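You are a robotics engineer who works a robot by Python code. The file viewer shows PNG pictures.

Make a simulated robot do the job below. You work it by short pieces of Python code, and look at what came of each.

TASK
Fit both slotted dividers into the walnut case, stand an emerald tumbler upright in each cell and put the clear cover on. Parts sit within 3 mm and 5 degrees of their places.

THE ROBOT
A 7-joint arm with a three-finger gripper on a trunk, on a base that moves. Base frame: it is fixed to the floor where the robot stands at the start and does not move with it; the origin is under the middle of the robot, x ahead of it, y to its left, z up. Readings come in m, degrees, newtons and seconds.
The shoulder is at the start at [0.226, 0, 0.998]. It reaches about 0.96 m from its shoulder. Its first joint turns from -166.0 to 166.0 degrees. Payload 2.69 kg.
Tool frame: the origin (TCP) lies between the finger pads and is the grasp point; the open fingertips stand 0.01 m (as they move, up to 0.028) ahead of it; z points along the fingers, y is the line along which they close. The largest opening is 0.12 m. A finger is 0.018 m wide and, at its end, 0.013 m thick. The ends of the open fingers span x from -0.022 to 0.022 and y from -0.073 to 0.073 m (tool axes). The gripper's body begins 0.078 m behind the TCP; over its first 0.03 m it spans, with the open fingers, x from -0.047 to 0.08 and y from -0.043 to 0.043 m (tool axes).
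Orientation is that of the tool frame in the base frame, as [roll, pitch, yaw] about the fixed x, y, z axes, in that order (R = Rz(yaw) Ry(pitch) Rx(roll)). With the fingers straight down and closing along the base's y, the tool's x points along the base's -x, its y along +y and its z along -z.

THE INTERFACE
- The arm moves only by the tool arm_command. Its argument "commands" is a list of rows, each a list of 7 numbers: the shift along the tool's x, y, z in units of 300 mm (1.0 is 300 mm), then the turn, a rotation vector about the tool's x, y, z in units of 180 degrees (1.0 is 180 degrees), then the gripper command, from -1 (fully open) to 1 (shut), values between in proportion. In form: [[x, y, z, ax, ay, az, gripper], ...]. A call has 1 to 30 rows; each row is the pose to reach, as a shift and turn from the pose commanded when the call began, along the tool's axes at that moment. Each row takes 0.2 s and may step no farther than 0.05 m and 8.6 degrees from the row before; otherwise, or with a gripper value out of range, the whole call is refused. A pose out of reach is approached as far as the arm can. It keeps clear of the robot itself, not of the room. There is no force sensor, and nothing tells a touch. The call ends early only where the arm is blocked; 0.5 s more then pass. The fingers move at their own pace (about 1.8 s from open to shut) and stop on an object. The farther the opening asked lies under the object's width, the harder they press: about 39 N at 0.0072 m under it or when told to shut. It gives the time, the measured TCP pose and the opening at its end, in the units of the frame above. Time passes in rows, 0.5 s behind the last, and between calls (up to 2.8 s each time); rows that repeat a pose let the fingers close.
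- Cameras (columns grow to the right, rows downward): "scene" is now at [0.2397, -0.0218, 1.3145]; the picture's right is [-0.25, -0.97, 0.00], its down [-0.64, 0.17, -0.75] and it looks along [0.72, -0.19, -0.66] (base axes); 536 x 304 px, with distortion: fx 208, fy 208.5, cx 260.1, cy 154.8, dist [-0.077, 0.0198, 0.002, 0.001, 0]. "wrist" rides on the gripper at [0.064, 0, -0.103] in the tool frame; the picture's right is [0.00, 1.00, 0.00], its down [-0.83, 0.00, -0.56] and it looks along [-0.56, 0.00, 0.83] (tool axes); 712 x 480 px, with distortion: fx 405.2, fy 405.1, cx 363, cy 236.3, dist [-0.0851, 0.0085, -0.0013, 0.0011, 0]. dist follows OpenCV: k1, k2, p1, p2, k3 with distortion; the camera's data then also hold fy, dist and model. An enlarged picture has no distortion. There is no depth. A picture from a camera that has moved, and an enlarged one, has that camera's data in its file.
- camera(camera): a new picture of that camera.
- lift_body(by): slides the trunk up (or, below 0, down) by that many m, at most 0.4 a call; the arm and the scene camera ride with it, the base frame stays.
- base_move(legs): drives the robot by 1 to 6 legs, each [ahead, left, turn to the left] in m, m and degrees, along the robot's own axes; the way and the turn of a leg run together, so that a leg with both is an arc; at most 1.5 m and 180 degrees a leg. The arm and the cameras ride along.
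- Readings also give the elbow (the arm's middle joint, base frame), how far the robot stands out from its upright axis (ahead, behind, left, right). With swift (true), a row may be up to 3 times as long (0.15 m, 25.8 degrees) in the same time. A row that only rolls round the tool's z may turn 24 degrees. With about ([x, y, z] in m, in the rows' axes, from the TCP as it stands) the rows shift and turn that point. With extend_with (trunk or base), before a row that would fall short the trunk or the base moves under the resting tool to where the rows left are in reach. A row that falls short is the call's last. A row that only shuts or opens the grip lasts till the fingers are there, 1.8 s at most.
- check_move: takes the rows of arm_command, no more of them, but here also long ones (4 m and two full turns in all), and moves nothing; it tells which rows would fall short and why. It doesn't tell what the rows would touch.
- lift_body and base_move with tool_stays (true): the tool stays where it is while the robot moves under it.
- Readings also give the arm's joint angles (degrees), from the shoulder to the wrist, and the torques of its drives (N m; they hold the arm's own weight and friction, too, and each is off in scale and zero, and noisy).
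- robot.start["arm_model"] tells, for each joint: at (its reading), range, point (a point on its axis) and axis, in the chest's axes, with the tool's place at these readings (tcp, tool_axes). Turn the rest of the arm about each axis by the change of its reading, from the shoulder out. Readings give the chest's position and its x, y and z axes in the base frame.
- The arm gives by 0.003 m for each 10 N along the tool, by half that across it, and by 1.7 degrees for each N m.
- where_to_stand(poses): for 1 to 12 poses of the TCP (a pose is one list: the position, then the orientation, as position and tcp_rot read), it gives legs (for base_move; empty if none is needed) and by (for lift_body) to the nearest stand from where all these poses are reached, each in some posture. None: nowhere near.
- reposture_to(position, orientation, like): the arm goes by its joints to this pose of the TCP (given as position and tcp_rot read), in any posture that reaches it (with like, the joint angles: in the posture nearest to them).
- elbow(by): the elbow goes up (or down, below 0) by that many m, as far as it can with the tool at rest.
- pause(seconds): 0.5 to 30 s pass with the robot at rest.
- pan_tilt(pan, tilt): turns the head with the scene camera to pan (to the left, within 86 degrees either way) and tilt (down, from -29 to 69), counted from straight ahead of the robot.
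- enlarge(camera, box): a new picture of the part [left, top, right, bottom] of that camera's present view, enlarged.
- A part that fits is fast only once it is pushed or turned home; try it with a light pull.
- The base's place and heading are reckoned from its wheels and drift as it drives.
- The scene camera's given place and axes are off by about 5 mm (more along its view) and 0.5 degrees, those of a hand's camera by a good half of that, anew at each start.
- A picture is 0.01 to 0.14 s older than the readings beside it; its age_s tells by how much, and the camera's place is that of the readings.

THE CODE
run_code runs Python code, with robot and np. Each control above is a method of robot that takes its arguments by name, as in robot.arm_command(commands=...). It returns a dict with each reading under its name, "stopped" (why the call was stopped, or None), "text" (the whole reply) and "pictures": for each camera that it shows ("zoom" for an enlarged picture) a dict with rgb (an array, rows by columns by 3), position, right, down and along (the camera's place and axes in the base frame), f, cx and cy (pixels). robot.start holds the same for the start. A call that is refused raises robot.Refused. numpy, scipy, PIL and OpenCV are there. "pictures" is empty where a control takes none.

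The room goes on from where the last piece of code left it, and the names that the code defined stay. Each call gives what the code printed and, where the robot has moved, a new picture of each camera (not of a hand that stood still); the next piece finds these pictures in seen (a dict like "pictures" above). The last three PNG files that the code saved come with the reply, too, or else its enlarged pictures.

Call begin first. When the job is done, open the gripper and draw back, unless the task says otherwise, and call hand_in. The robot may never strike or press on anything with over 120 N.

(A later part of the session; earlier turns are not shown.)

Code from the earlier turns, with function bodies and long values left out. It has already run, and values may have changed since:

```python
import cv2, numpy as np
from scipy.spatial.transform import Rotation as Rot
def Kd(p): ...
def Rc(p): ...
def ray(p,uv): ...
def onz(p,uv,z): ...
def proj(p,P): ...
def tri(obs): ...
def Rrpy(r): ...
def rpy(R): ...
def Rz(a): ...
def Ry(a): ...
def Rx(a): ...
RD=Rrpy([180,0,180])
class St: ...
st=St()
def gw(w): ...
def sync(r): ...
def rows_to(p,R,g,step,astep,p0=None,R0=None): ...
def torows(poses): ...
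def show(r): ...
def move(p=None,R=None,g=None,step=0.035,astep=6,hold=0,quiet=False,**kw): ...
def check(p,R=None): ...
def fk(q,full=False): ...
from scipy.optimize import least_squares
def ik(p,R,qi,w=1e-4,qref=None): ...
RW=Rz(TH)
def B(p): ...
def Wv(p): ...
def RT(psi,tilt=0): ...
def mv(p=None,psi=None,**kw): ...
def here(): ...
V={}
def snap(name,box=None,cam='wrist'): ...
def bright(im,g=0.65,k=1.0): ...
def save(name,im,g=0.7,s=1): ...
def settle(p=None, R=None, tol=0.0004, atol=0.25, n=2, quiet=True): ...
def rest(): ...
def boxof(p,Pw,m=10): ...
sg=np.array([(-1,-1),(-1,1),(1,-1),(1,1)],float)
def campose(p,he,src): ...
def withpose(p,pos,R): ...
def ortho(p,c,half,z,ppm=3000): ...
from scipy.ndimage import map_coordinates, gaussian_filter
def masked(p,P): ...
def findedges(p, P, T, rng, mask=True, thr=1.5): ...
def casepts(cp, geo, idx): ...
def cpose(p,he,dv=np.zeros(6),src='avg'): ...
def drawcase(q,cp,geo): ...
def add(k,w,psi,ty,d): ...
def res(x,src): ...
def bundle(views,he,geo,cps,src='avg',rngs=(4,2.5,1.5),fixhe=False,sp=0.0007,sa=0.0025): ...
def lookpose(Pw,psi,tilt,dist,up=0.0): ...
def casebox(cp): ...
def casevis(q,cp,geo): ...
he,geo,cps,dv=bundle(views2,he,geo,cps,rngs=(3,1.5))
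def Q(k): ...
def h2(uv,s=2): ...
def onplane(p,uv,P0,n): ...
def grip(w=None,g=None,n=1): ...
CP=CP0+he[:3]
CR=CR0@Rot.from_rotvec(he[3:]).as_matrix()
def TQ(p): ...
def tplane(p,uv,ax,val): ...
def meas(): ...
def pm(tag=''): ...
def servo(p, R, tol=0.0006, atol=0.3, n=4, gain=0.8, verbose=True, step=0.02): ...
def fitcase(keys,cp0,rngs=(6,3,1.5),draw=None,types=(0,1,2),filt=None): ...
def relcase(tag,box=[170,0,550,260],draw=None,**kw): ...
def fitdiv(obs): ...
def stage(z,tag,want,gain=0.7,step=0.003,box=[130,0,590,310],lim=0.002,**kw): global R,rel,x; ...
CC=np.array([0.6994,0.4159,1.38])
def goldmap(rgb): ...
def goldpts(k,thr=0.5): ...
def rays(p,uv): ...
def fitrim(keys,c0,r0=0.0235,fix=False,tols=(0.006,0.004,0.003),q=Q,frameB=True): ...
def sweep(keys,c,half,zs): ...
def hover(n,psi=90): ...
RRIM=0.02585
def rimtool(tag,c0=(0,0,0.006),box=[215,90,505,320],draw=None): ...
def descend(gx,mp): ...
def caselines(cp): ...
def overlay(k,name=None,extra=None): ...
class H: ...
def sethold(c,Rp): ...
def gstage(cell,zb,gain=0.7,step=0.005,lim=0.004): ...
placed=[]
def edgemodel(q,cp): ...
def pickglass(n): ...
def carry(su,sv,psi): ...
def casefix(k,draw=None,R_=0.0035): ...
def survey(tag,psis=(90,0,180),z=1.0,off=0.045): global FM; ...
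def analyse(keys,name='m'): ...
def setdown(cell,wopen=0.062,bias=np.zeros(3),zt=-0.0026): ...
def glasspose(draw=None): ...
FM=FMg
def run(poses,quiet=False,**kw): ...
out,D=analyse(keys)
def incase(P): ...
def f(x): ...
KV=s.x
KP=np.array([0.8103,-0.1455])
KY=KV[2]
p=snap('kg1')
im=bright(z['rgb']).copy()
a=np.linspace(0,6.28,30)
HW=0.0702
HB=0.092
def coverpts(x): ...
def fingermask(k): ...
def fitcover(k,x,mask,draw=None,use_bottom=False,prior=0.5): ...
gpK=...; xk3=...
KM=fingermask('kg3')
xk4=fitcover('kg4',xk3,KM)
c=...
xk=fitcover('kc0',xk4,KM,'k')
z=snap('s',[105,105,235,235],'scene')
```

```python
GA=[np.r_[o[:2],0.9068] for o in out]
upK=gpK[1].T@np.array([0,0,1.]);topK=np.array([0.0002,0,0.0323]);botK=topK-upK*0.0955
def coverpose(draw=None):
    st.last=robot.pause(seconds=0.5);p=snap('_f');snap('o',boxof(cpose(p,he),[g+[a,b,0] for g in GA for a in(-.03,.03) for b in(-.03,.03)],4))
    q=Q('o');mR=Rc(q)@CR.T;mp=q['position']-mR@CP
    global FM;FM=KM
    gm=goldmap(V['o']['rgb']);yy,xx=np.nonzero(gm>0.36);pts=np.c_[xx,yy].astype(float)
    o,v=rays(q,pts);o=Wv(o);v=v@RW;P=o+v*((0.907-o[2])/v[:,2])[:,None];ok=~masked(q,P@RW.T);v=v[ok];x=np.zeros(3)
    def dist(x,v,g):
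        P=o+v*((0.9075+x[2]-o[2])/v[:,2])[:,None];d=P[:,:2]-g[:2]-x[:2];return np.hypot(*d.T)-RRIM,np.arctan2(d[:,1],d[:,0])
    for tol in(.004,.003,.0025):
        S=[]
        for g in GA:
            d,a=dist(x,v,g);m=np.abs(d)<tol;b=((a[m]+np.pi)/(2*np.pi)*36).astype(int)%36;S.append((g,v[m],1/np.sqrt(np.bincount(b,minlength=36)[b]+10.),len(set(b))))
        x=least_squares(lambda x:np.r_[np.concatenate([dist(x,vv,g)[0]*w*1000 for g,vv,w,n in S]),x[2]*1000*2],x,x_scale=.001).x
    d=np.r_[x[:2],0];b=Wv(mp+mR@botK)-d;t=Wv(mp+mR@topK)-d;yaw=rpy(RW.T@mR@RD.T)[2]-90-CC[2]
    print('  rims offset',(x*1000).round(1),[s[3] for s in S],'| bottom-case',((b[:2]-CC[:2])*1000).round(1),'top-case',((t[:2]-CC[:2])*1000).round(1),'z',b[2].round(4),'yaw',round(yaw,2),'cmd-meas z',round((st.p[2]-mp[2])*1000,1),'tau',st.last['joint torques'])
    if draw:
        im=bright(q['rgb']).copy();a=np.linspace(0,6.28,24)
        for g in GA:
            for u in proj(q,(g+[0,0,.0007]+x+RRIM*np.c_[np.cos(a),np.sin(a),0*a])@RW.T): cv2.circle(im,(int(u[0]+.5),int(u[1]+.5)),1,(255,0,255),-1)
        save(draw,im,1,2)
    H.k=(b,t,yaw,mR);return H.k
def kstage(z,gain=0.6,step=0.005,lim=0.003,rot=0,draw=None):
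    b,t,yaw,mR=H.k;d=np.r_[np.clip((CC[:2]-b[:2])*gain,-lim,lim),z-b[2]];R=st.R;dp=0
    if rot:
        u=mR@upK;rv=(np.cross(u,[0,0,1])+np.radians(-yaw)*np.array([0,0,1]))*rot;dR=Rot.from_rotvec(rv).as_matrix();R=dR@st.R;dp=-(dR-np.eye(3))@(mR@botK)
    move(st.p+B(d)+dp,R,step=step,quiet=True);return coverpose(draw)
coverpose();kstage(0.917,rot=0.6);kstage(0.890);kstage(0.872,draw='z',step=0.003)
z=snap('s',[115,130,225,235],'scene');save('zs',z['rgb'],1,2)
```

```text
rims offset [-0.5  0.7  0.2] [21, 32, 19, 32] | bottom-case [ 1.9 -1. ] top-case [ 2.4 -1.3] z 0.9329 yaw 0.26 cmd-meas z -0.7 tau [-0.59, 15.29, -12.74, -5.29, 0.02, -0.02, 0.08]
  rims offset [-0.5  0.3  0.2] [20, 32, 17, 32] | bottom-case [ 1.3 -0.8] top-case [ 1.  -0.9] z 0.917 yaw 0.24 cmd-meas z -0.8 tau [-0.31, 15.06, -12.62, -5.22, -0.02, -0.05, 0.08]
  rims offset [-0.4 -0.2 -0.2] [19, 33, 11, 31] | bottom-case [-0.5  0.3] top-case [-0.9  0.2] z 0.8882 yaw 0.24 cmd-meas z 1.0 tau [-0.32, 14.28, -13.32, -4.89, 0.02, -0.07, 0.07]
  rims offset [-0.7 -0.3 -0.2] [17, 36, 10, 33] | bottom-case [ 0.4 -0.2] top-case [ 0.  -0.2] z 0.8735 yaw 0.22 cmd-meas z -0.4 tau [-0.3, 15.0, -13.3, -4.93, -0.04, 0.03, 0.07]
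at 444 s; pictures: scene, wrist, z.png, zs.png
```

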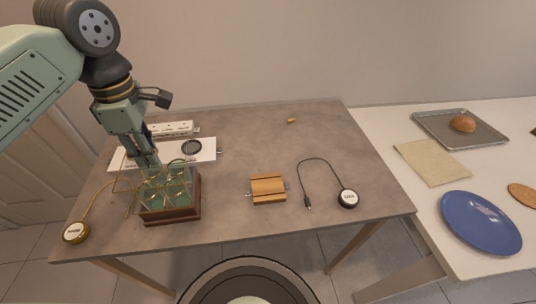

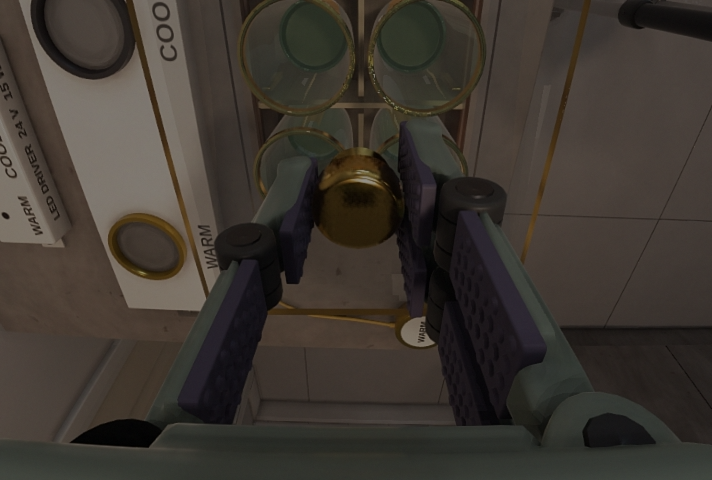

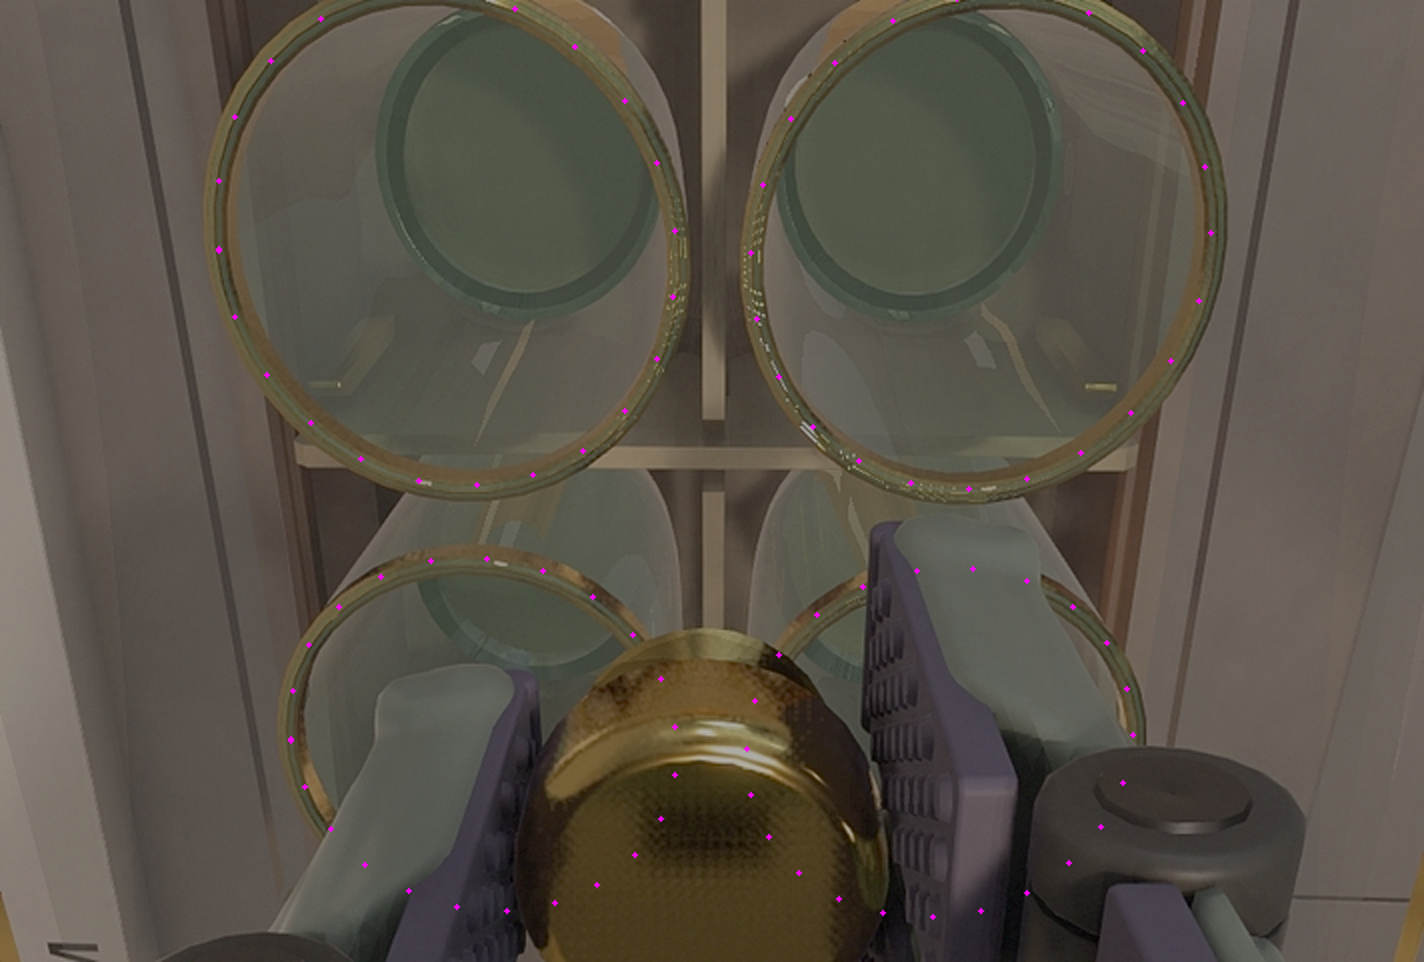

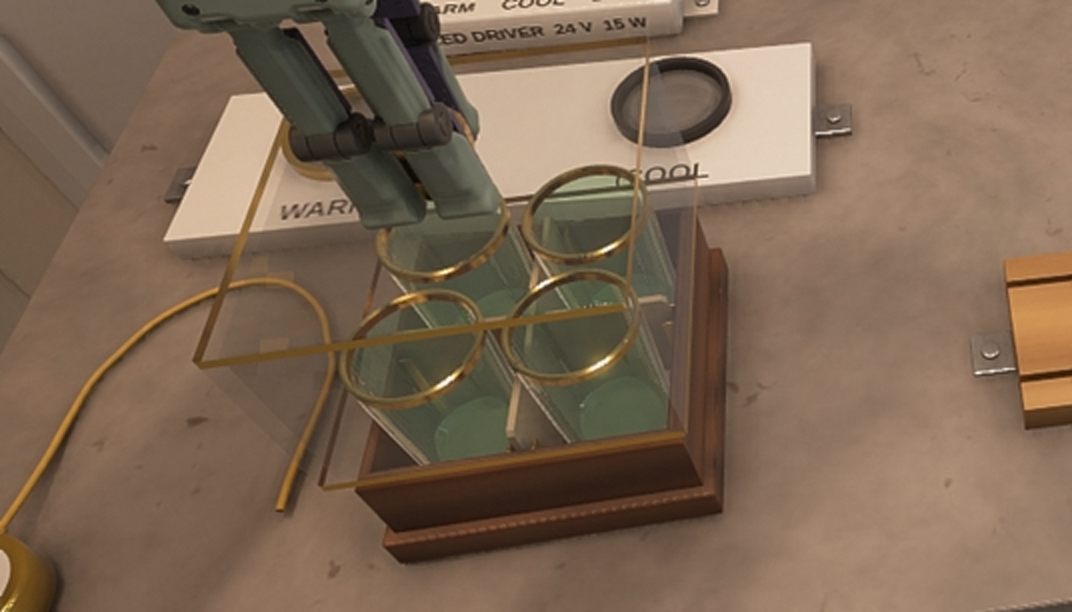

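```python
kstage(0.855,step=0.002,gain=0.3,lim=0.0005);snap('kc1');xk=fitcover('kc1',xk4,KM)
if abs(H.k[0][2]-0.855)<0.0025 and abs(xk[2]-xk4[2])<0.0015:
    kstage(0.830,step=0.003,gain=0.4,lim=0.0005);snap('kc2');xk=fitcover('kc2',xk4,KM)
z=snap('s',[115,130,225,235],'scene');save('zs',z['rgb'],1,2)
```

```text
rims offset [ 0.1 -0.1 -0.3] [16, 36, 6, 33] | bottom-case [-0.2 -0.2] top-case [-0.5 -0.1] z 0.8536 yaw 0.12 cmd-meas z 0.9 tau [-0.77, 14.7, -12.87, -5.2, 0.09, 0.02, 0.06]
  cover in tool mm [ 0.07 -0.09 32.38] deg [-0.06 -0.2  -0.06] n 61 0 rms 0.53
  rims offset [-0.1  0.  -0.3] [14, 36, 3, 32] | bottom-case [ 0.7 -0.6] top-case [ 0.3 -0.9] z 0.8294 yaw 0.21 cmd-meas z 1.5 tau [-0.4, 15.01, -13.43, -5.29, 0.03, -0.14, 0.11]
  cover in tool mm [ 0.36 -0.19 32.37] deg [-0.18 -0.33 -0.13] n 63 0 rms 0.45
at 450 s; pictures: scene, wrist, zs.png
```

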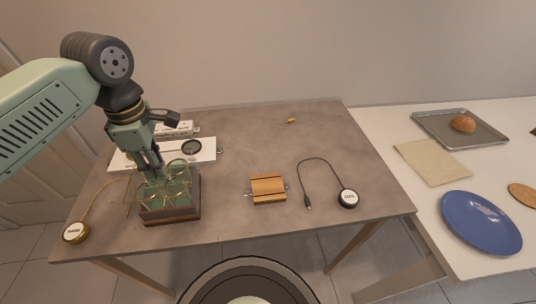

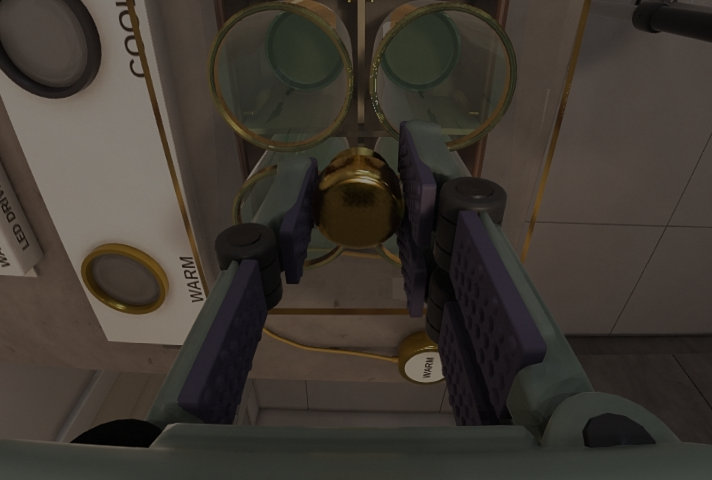

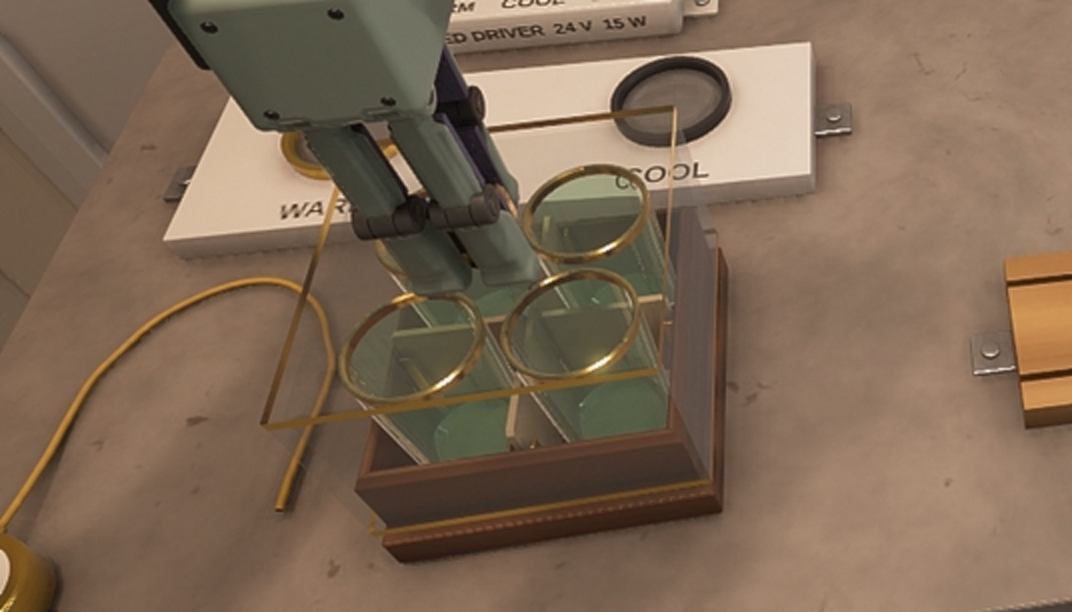

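```python
kstage(0.8215,step=0.0015,gain=0.5,lim=0.0004)
move(st.p+[0,0,-0.002],step=0.001,hold=1,quiet=True);coverpose();snap('kc3');xk=fitcover('kc3',xk4,KM)
z=snap('s',[115,130,225,235],'scene');save('zs',z['rgb'],1,2)
```

```text
rims offset [ 0.7 -0.1 -0.2] [14, 36, 4, 32] | bottom-case [ 0.8 -0.4] top-case [ 0.7 -0.2] z 0.8223 yaw 0.09 cmd-meas z 0.8 tau [-0.15, 14.75, -13.82, -4.99, 0.16, -0.27, 0.05]
  rims offset [ 0.5 -0.6 -0.3] [14, 36, 4, 32] | bottom-case [ 0.3 -0.2] top-case [ 0.2 -0.3] z 0.8208 yaw 0.18 cmd-meas z 0.3 tau [-0.7, 13.88, -11.33, -4.23, -0.18, 0.18, 0.08]
  cover in tool mm [-0.16 -0.17 32.62] deg [-0.11 -0.29 -0.01] n 58 0 rms 0.53
at 453 s; pictures: scene, wrist, zs.png
```

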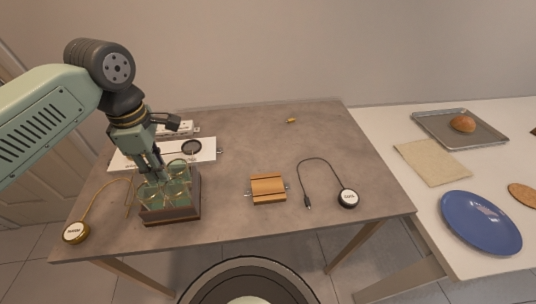

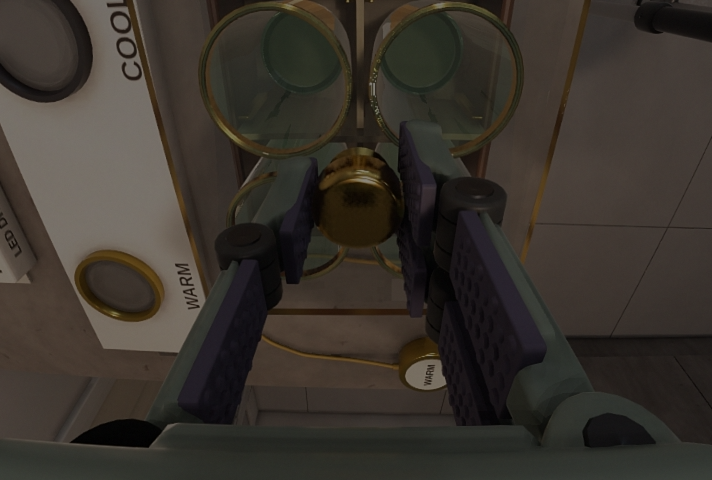

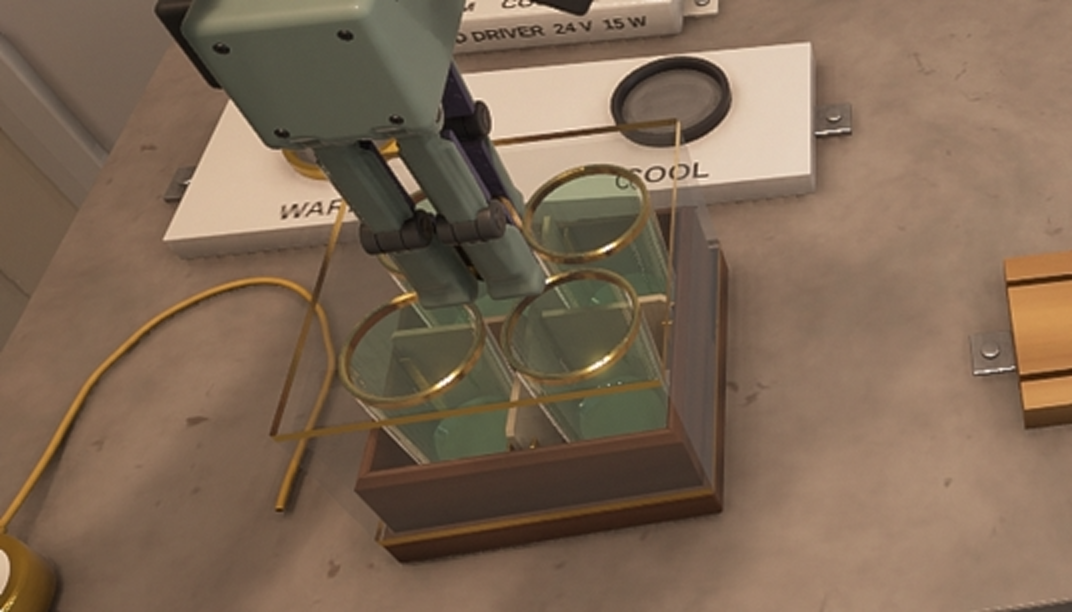

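```python
move(st.p+[0,0,-0.0025],step=0.001,hold=1,quiet=True);coverpose()
move(st.p+[0,0,0.002],step=0.001,hold=1,quiet=True);coverpose()
grip(0.05,n=2);st.last=robot.pause(seconds=0.5);snap('kc4');xk=fitcover('kc4',xk4,fingermask('kc4'))
move(st.p+[0,0,0.04],step=0.008,quiet=True);move(np.r_[st.p[:2],1.03],step=0.02);grip(g=-1)
ims=[]
for i,(psi,tilt) in enumerate([(90,-20),(135,0),(0,0)]):
    if tilt: p,R=lookpose([CC[0],CC[1],0.875],psi+CC[2],tilt,0.31,3)
    else: p,R=B(np.r_[CC[:2],1.03]+Rz(psi)@np.array([-0.07,0,0])),RT(psi+CC[2])
    print(Wv(p));assert 'every row' in check(p,R)['text'] and p[2]>0.985
    move(p,R,astep=7,quiet=True);st.last=robot.pause(seconds=0.5);pp=snap(f'e{i}')
    z=snap(f'ez{i}',boxof(cpose(pp,he),[np.r_[CC[:2],0]+[a,b,zz] for a in(-.072,.072) for b in(-.072,.072) for zz in(.80,.92)],4));save(f'ez{i}',z['rgb'],0.65,2)
```

```text
rims offset [0.1 0.  0.1] [17, 36, 5, 32] | bottom-case [-0.4  0. ] top-case [-0.5  0.1] z 0.8215 yaw 0.19 cmd-meas z -2.9 tau [-0.53, 13.16, -9.56, -3.09, -0.03, 0.05, 0.04]
  rims offset [0.1 0.1 0.1] [17, 36, 5, 32] | bottom-case [-0.4 -0. ] top-case [-0.5  0.1] z 0.8215 yaw 0.18 cmd-meas z -1.0 tau [-1.28, 13.7, -10.52, -2.96, -0.33, 0.91, 0.06]
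grip 0.16666666666666663 -> 0.0499 None
  cover in tool mm [-0.26 -1.18 30.68] deg [-0.14 -0.1  -0.13] n 59 0 rms 0.44
t 459.7 pos [0.8088, 0.0898, 1.0294] rot [-180.0, -0.2, -113.0] w 0.0499 stop None | err mm [ 1.4 -1.  -0.6] ang [-0.03  0.22  0.27]
   q [-92.4, 112.0, 61.0, 112.5, 57.2, 105.6, 57.6] tau [0.24, 13.96, -10.65, -4.58, 0.02, 0.03, 0.02] elbow [0.589, 0.3539, 1.1498]
grip -1 -> 0.1195 None
[0.7033 0.2714 0.9964]
every row is in reach
[0.7489 0.3664 1.03  ]
every row is in reach
[0.6294 0.4159 1.03  ]
every row is in reach
at 470 s; pictures: scene, wrist, ez0.png, ez1.png, ez2.png
```

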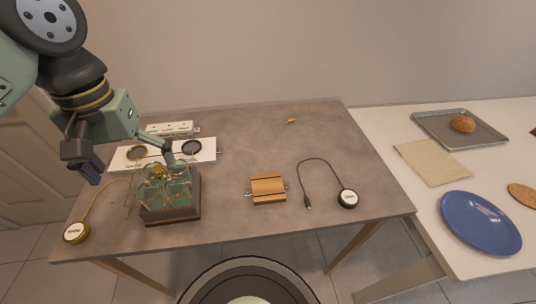

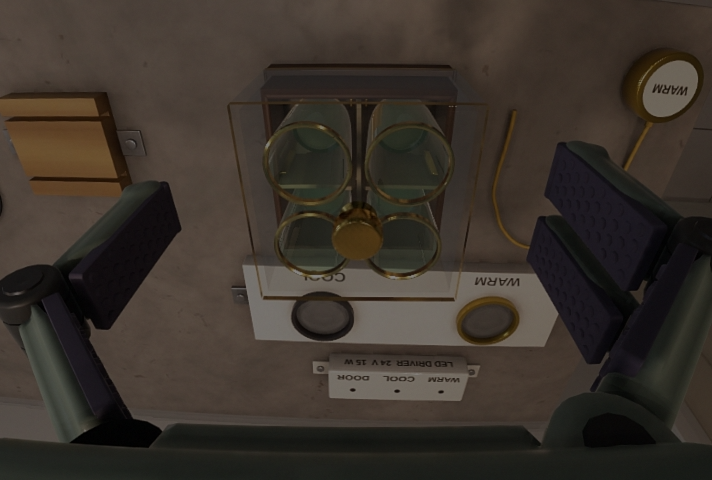

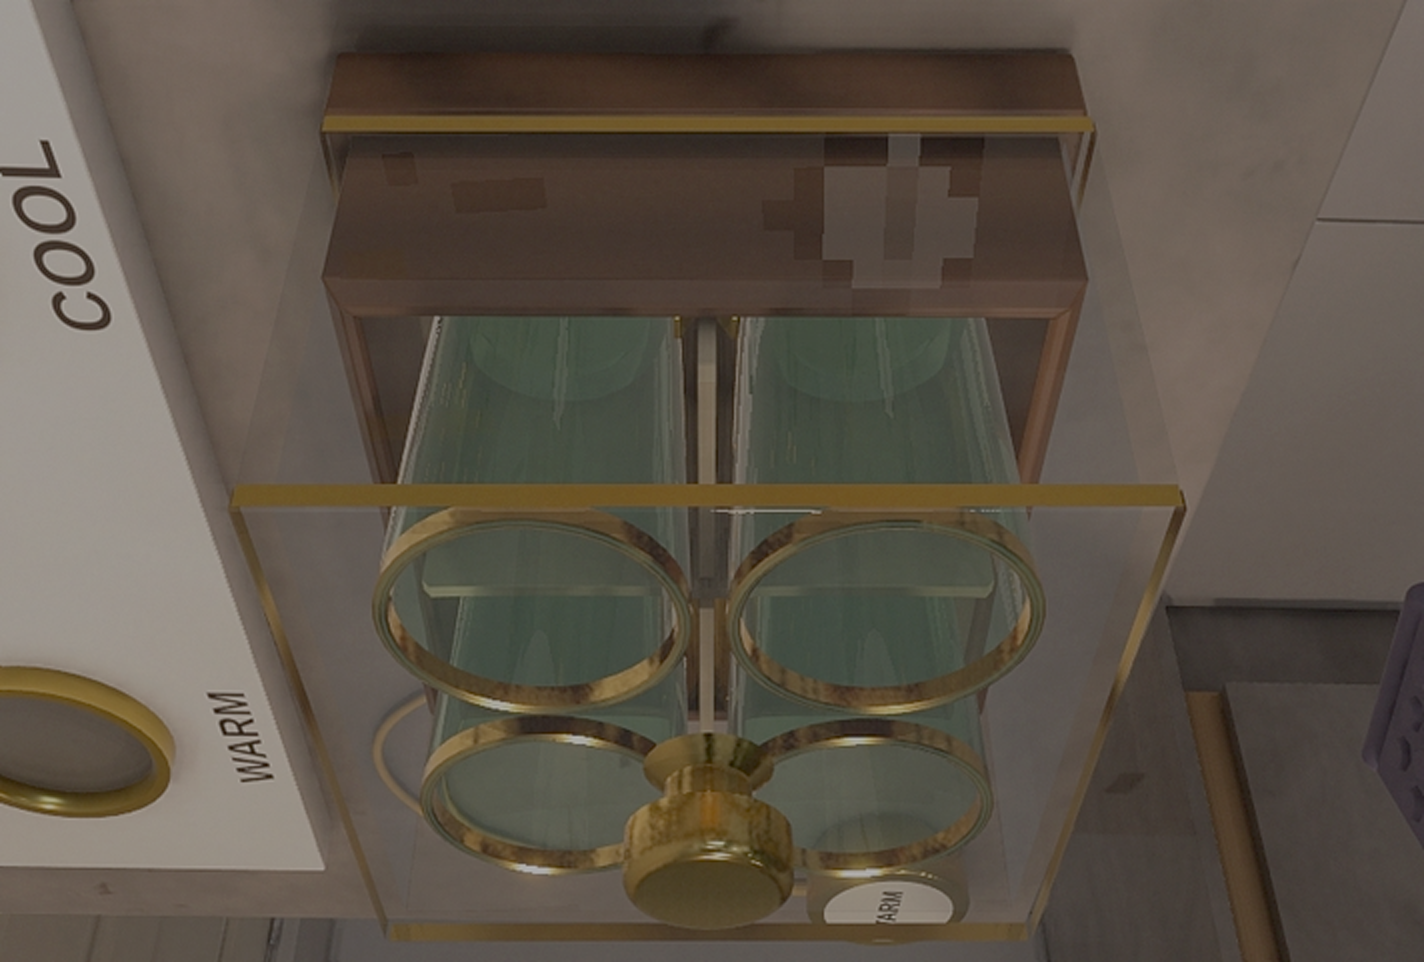

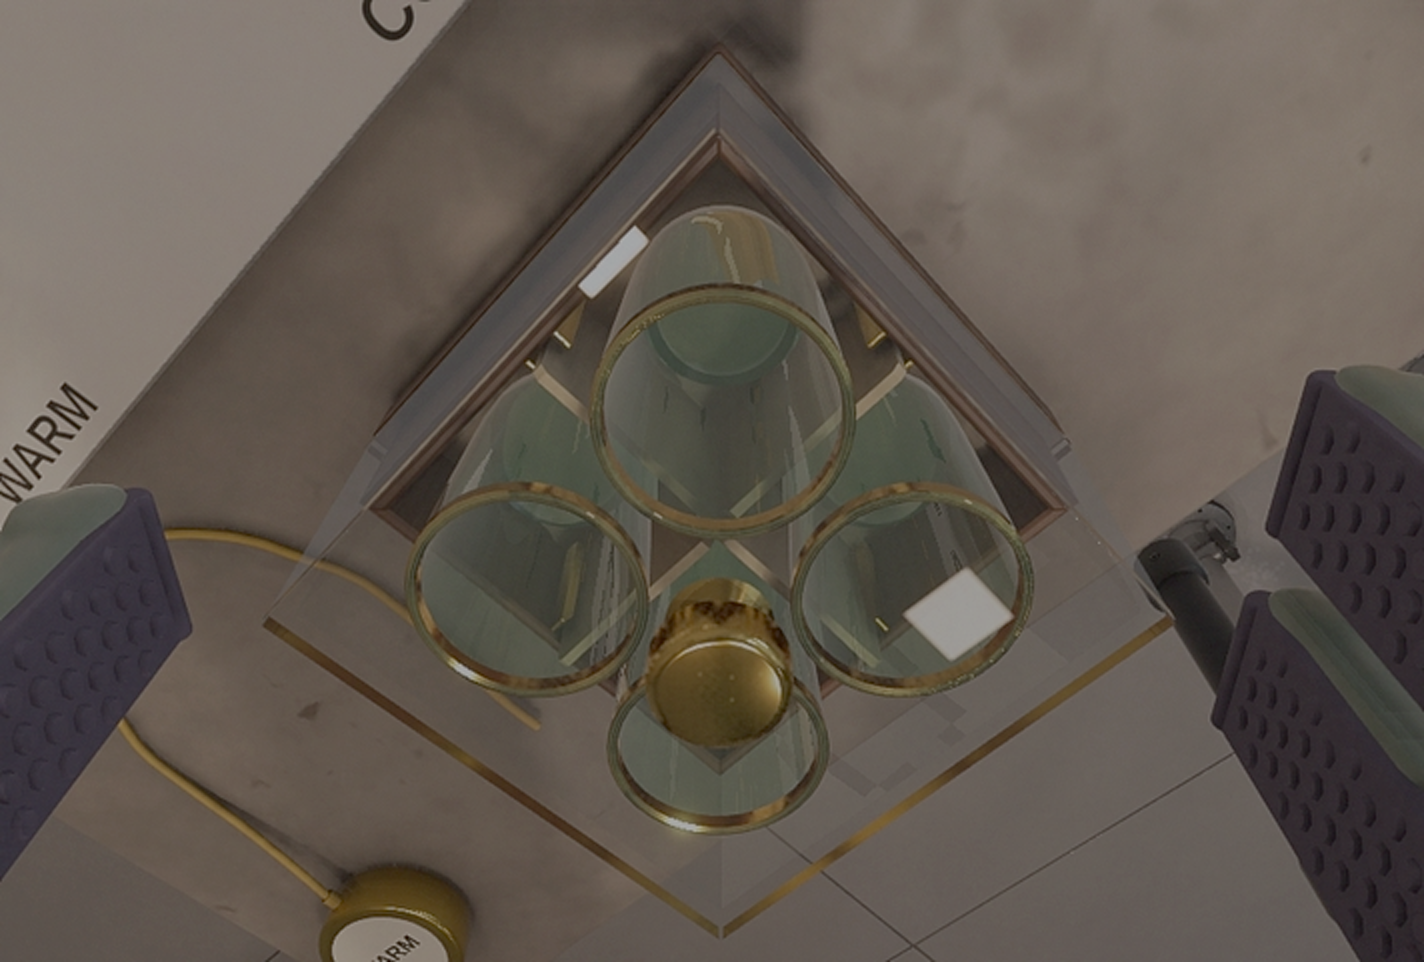

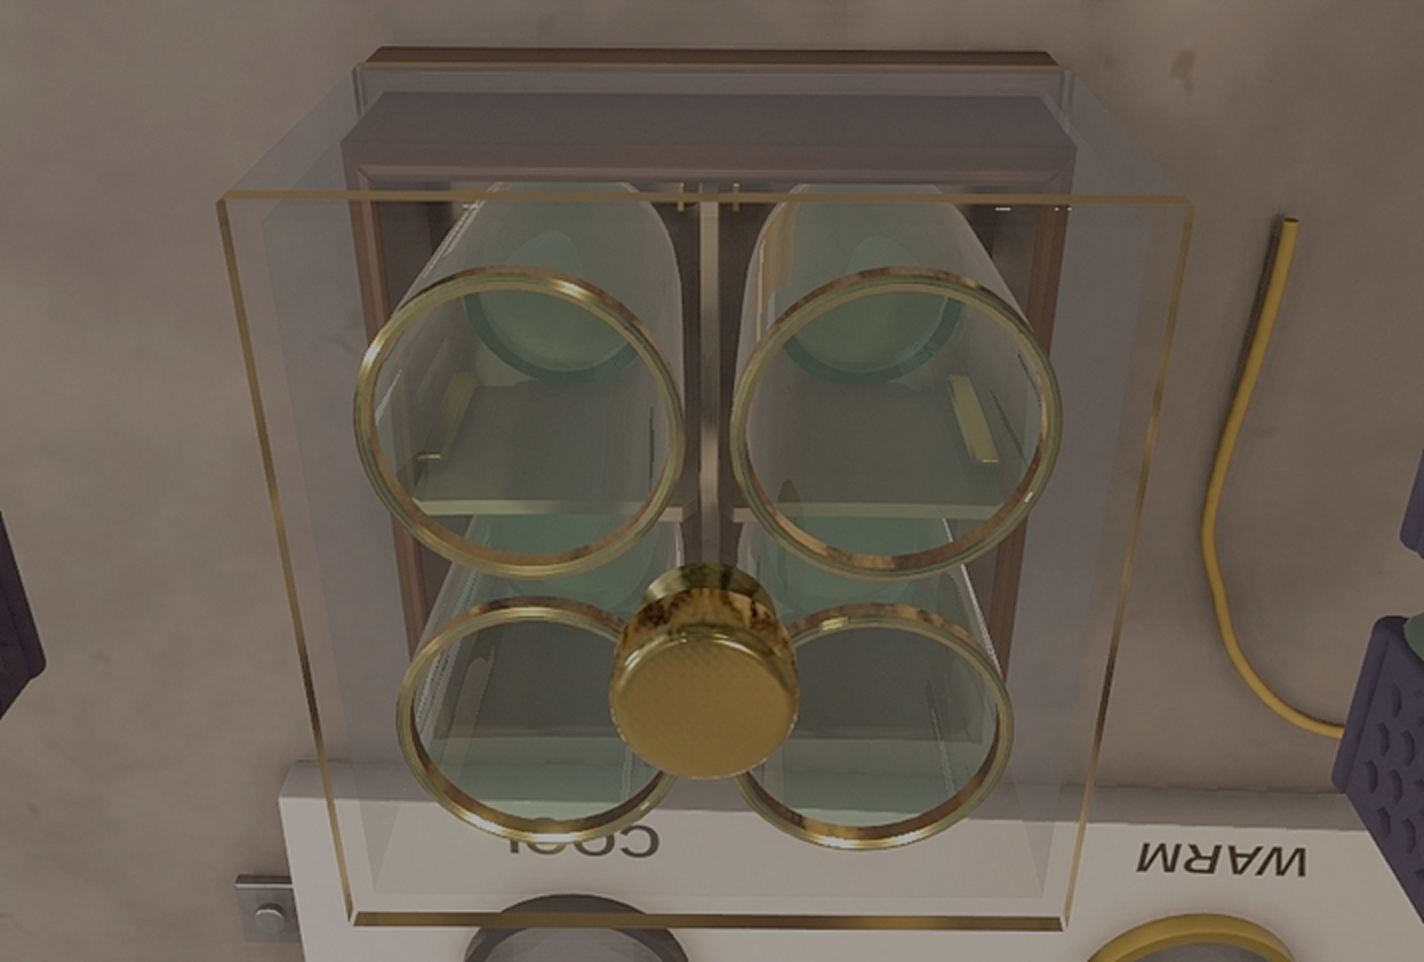

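```python
cv={'ez0':(90,[(231,507),(1187,507),(383,941),(1032,941)]),'ez2':(0,[(217,200),(1194,206),(351,926),(1067,931)])}
def f(x):
    return np.concatenate([(proj(Q(k),[B(np.r_[x[:2],x[3]]+Rz(x[2]+psi)@np.r_[s_*0.0702,0]) for s_ in sg])-[h2(u) for u in pts]).ravel() for k,(psi,pts) in cv.items()])
s=least_squares(f,[CC[0],CC[1],CC[2],0.918],x_scale='jac');print('cover - case mm',((s.x[:2]-CC[:2])*1000).round(1),'yaw',round(s.x[2]-CC[2],2),'top z',s.x[3].round(4),'rms',np.sqrt(np.mean(s.fun**2)).round(1))
_gp=goldpts
def goldpts(k,thr=0.38): return _gp(k,thr)
for c in placed:
    x,cov=fitrim(['ez1','ez2'],np.r_[c[:2],0.908],RRIM,tols=(0.003,0.0025,0.0025));print(np.sign(c[:2]-CC[:2]),((x[:2]-c[:2])*1000).round(1),x[2:],cov)
mv([0.66,0.30,1.07],45,astep=6)
r=robot.pause(seconds=3);st.last=r
z=snap('s',[50,95,400,255],'scene');save('zs',z['rgb'],1,2)
z=snap('s2',[115,140,225,235],'scene');save('zs2',z['rgb'],1,2)
```

```text
cover - case mm [-0.5  0.3] yaw 0.17 top z 0.9193 rms 1.1
[1. 1.] [ 0.1 -0.4] [0.9073 0.0259] [35, 36]
[ 1. -1.] [-0.7 -0.3] [0.9073 0.0257] [36, 36]
[-1.  1.] [-0.1  0.7] [0.907  0.0258] [31, 36]
[-1. -1.] [ 0.2 -0.1] [0.9071 0.0258] [35, 36]
t 472.6 pos [0.7264, -0.0017, 1.07] rot [180.0, -0.3, -159.2] w 0.1195 stop None | err mm [ 1.4 -1.   0. ] ang [-0.11  0.28  0.3 ]
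   q [-81.0, 112.7, 49.0, 118.6, 47.6, 110.2, 80.1] tau [-1.09, 11.72, -9.26, -5.42, 0.07, 0.0, 0.12] elbow [0.6389, 0.3145, 1.1617]
at 476 s; pictures: scene, wrist, zs.png, zs2.png
```

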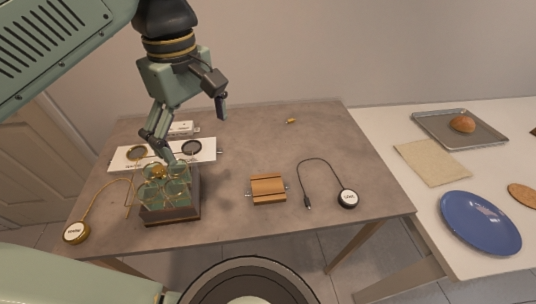

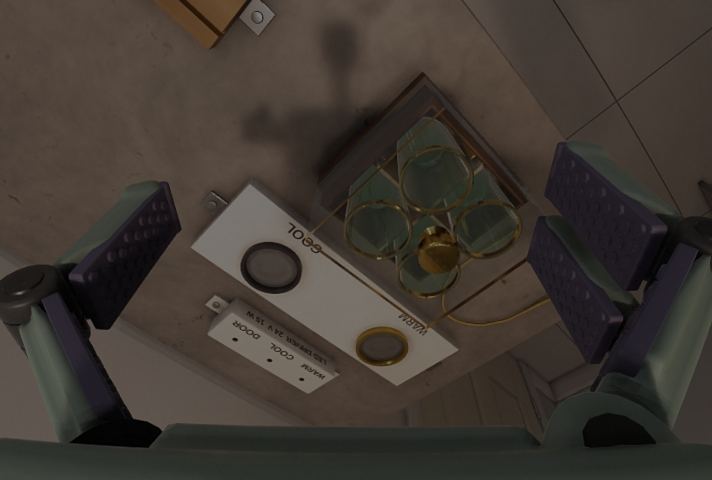

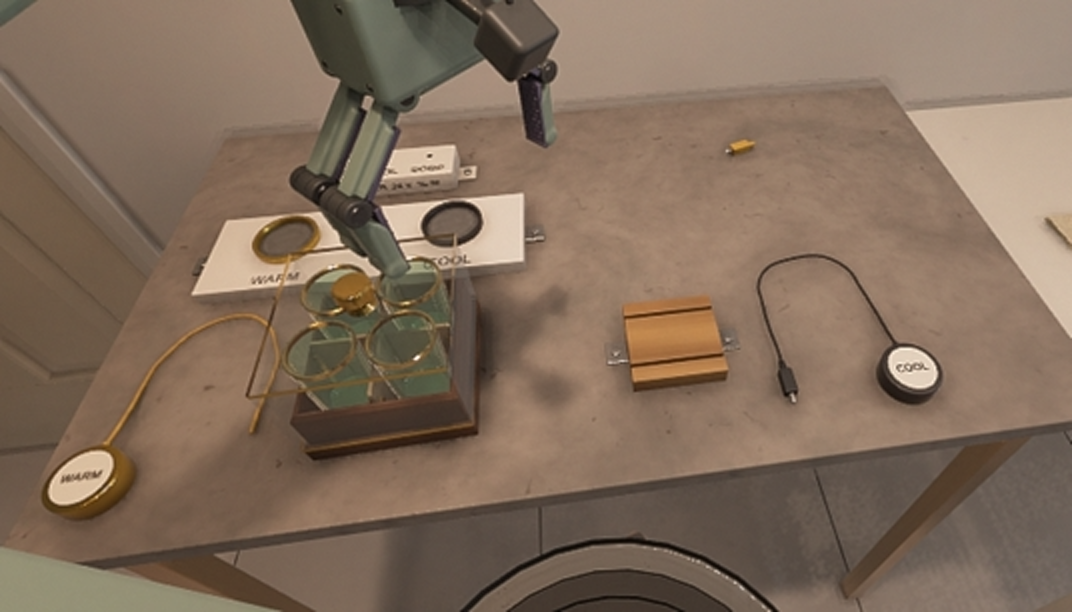

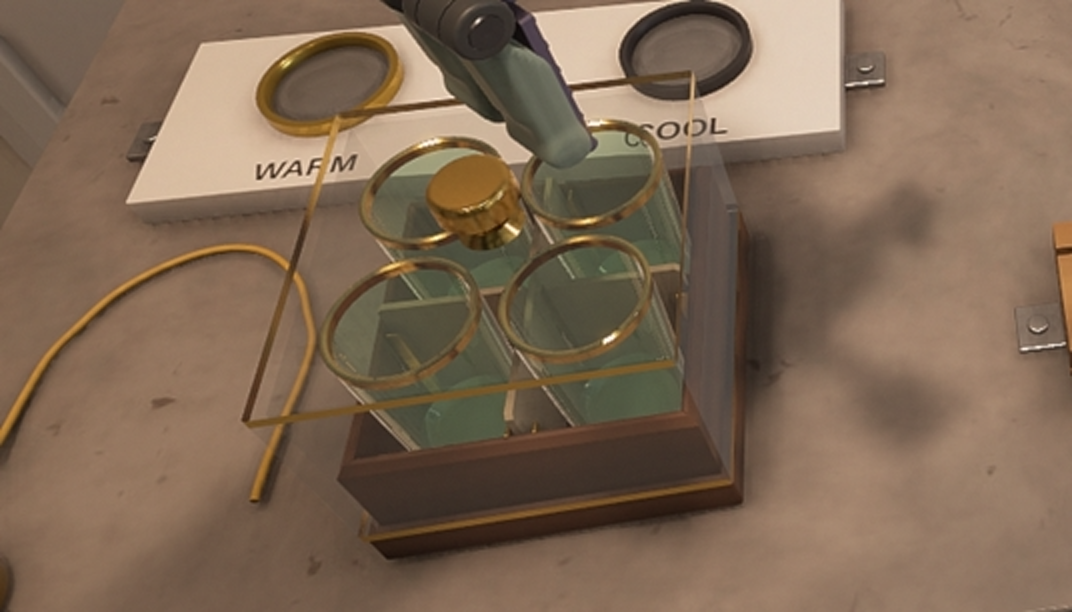

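Request:
hand_in()

```text
Handed in.
```

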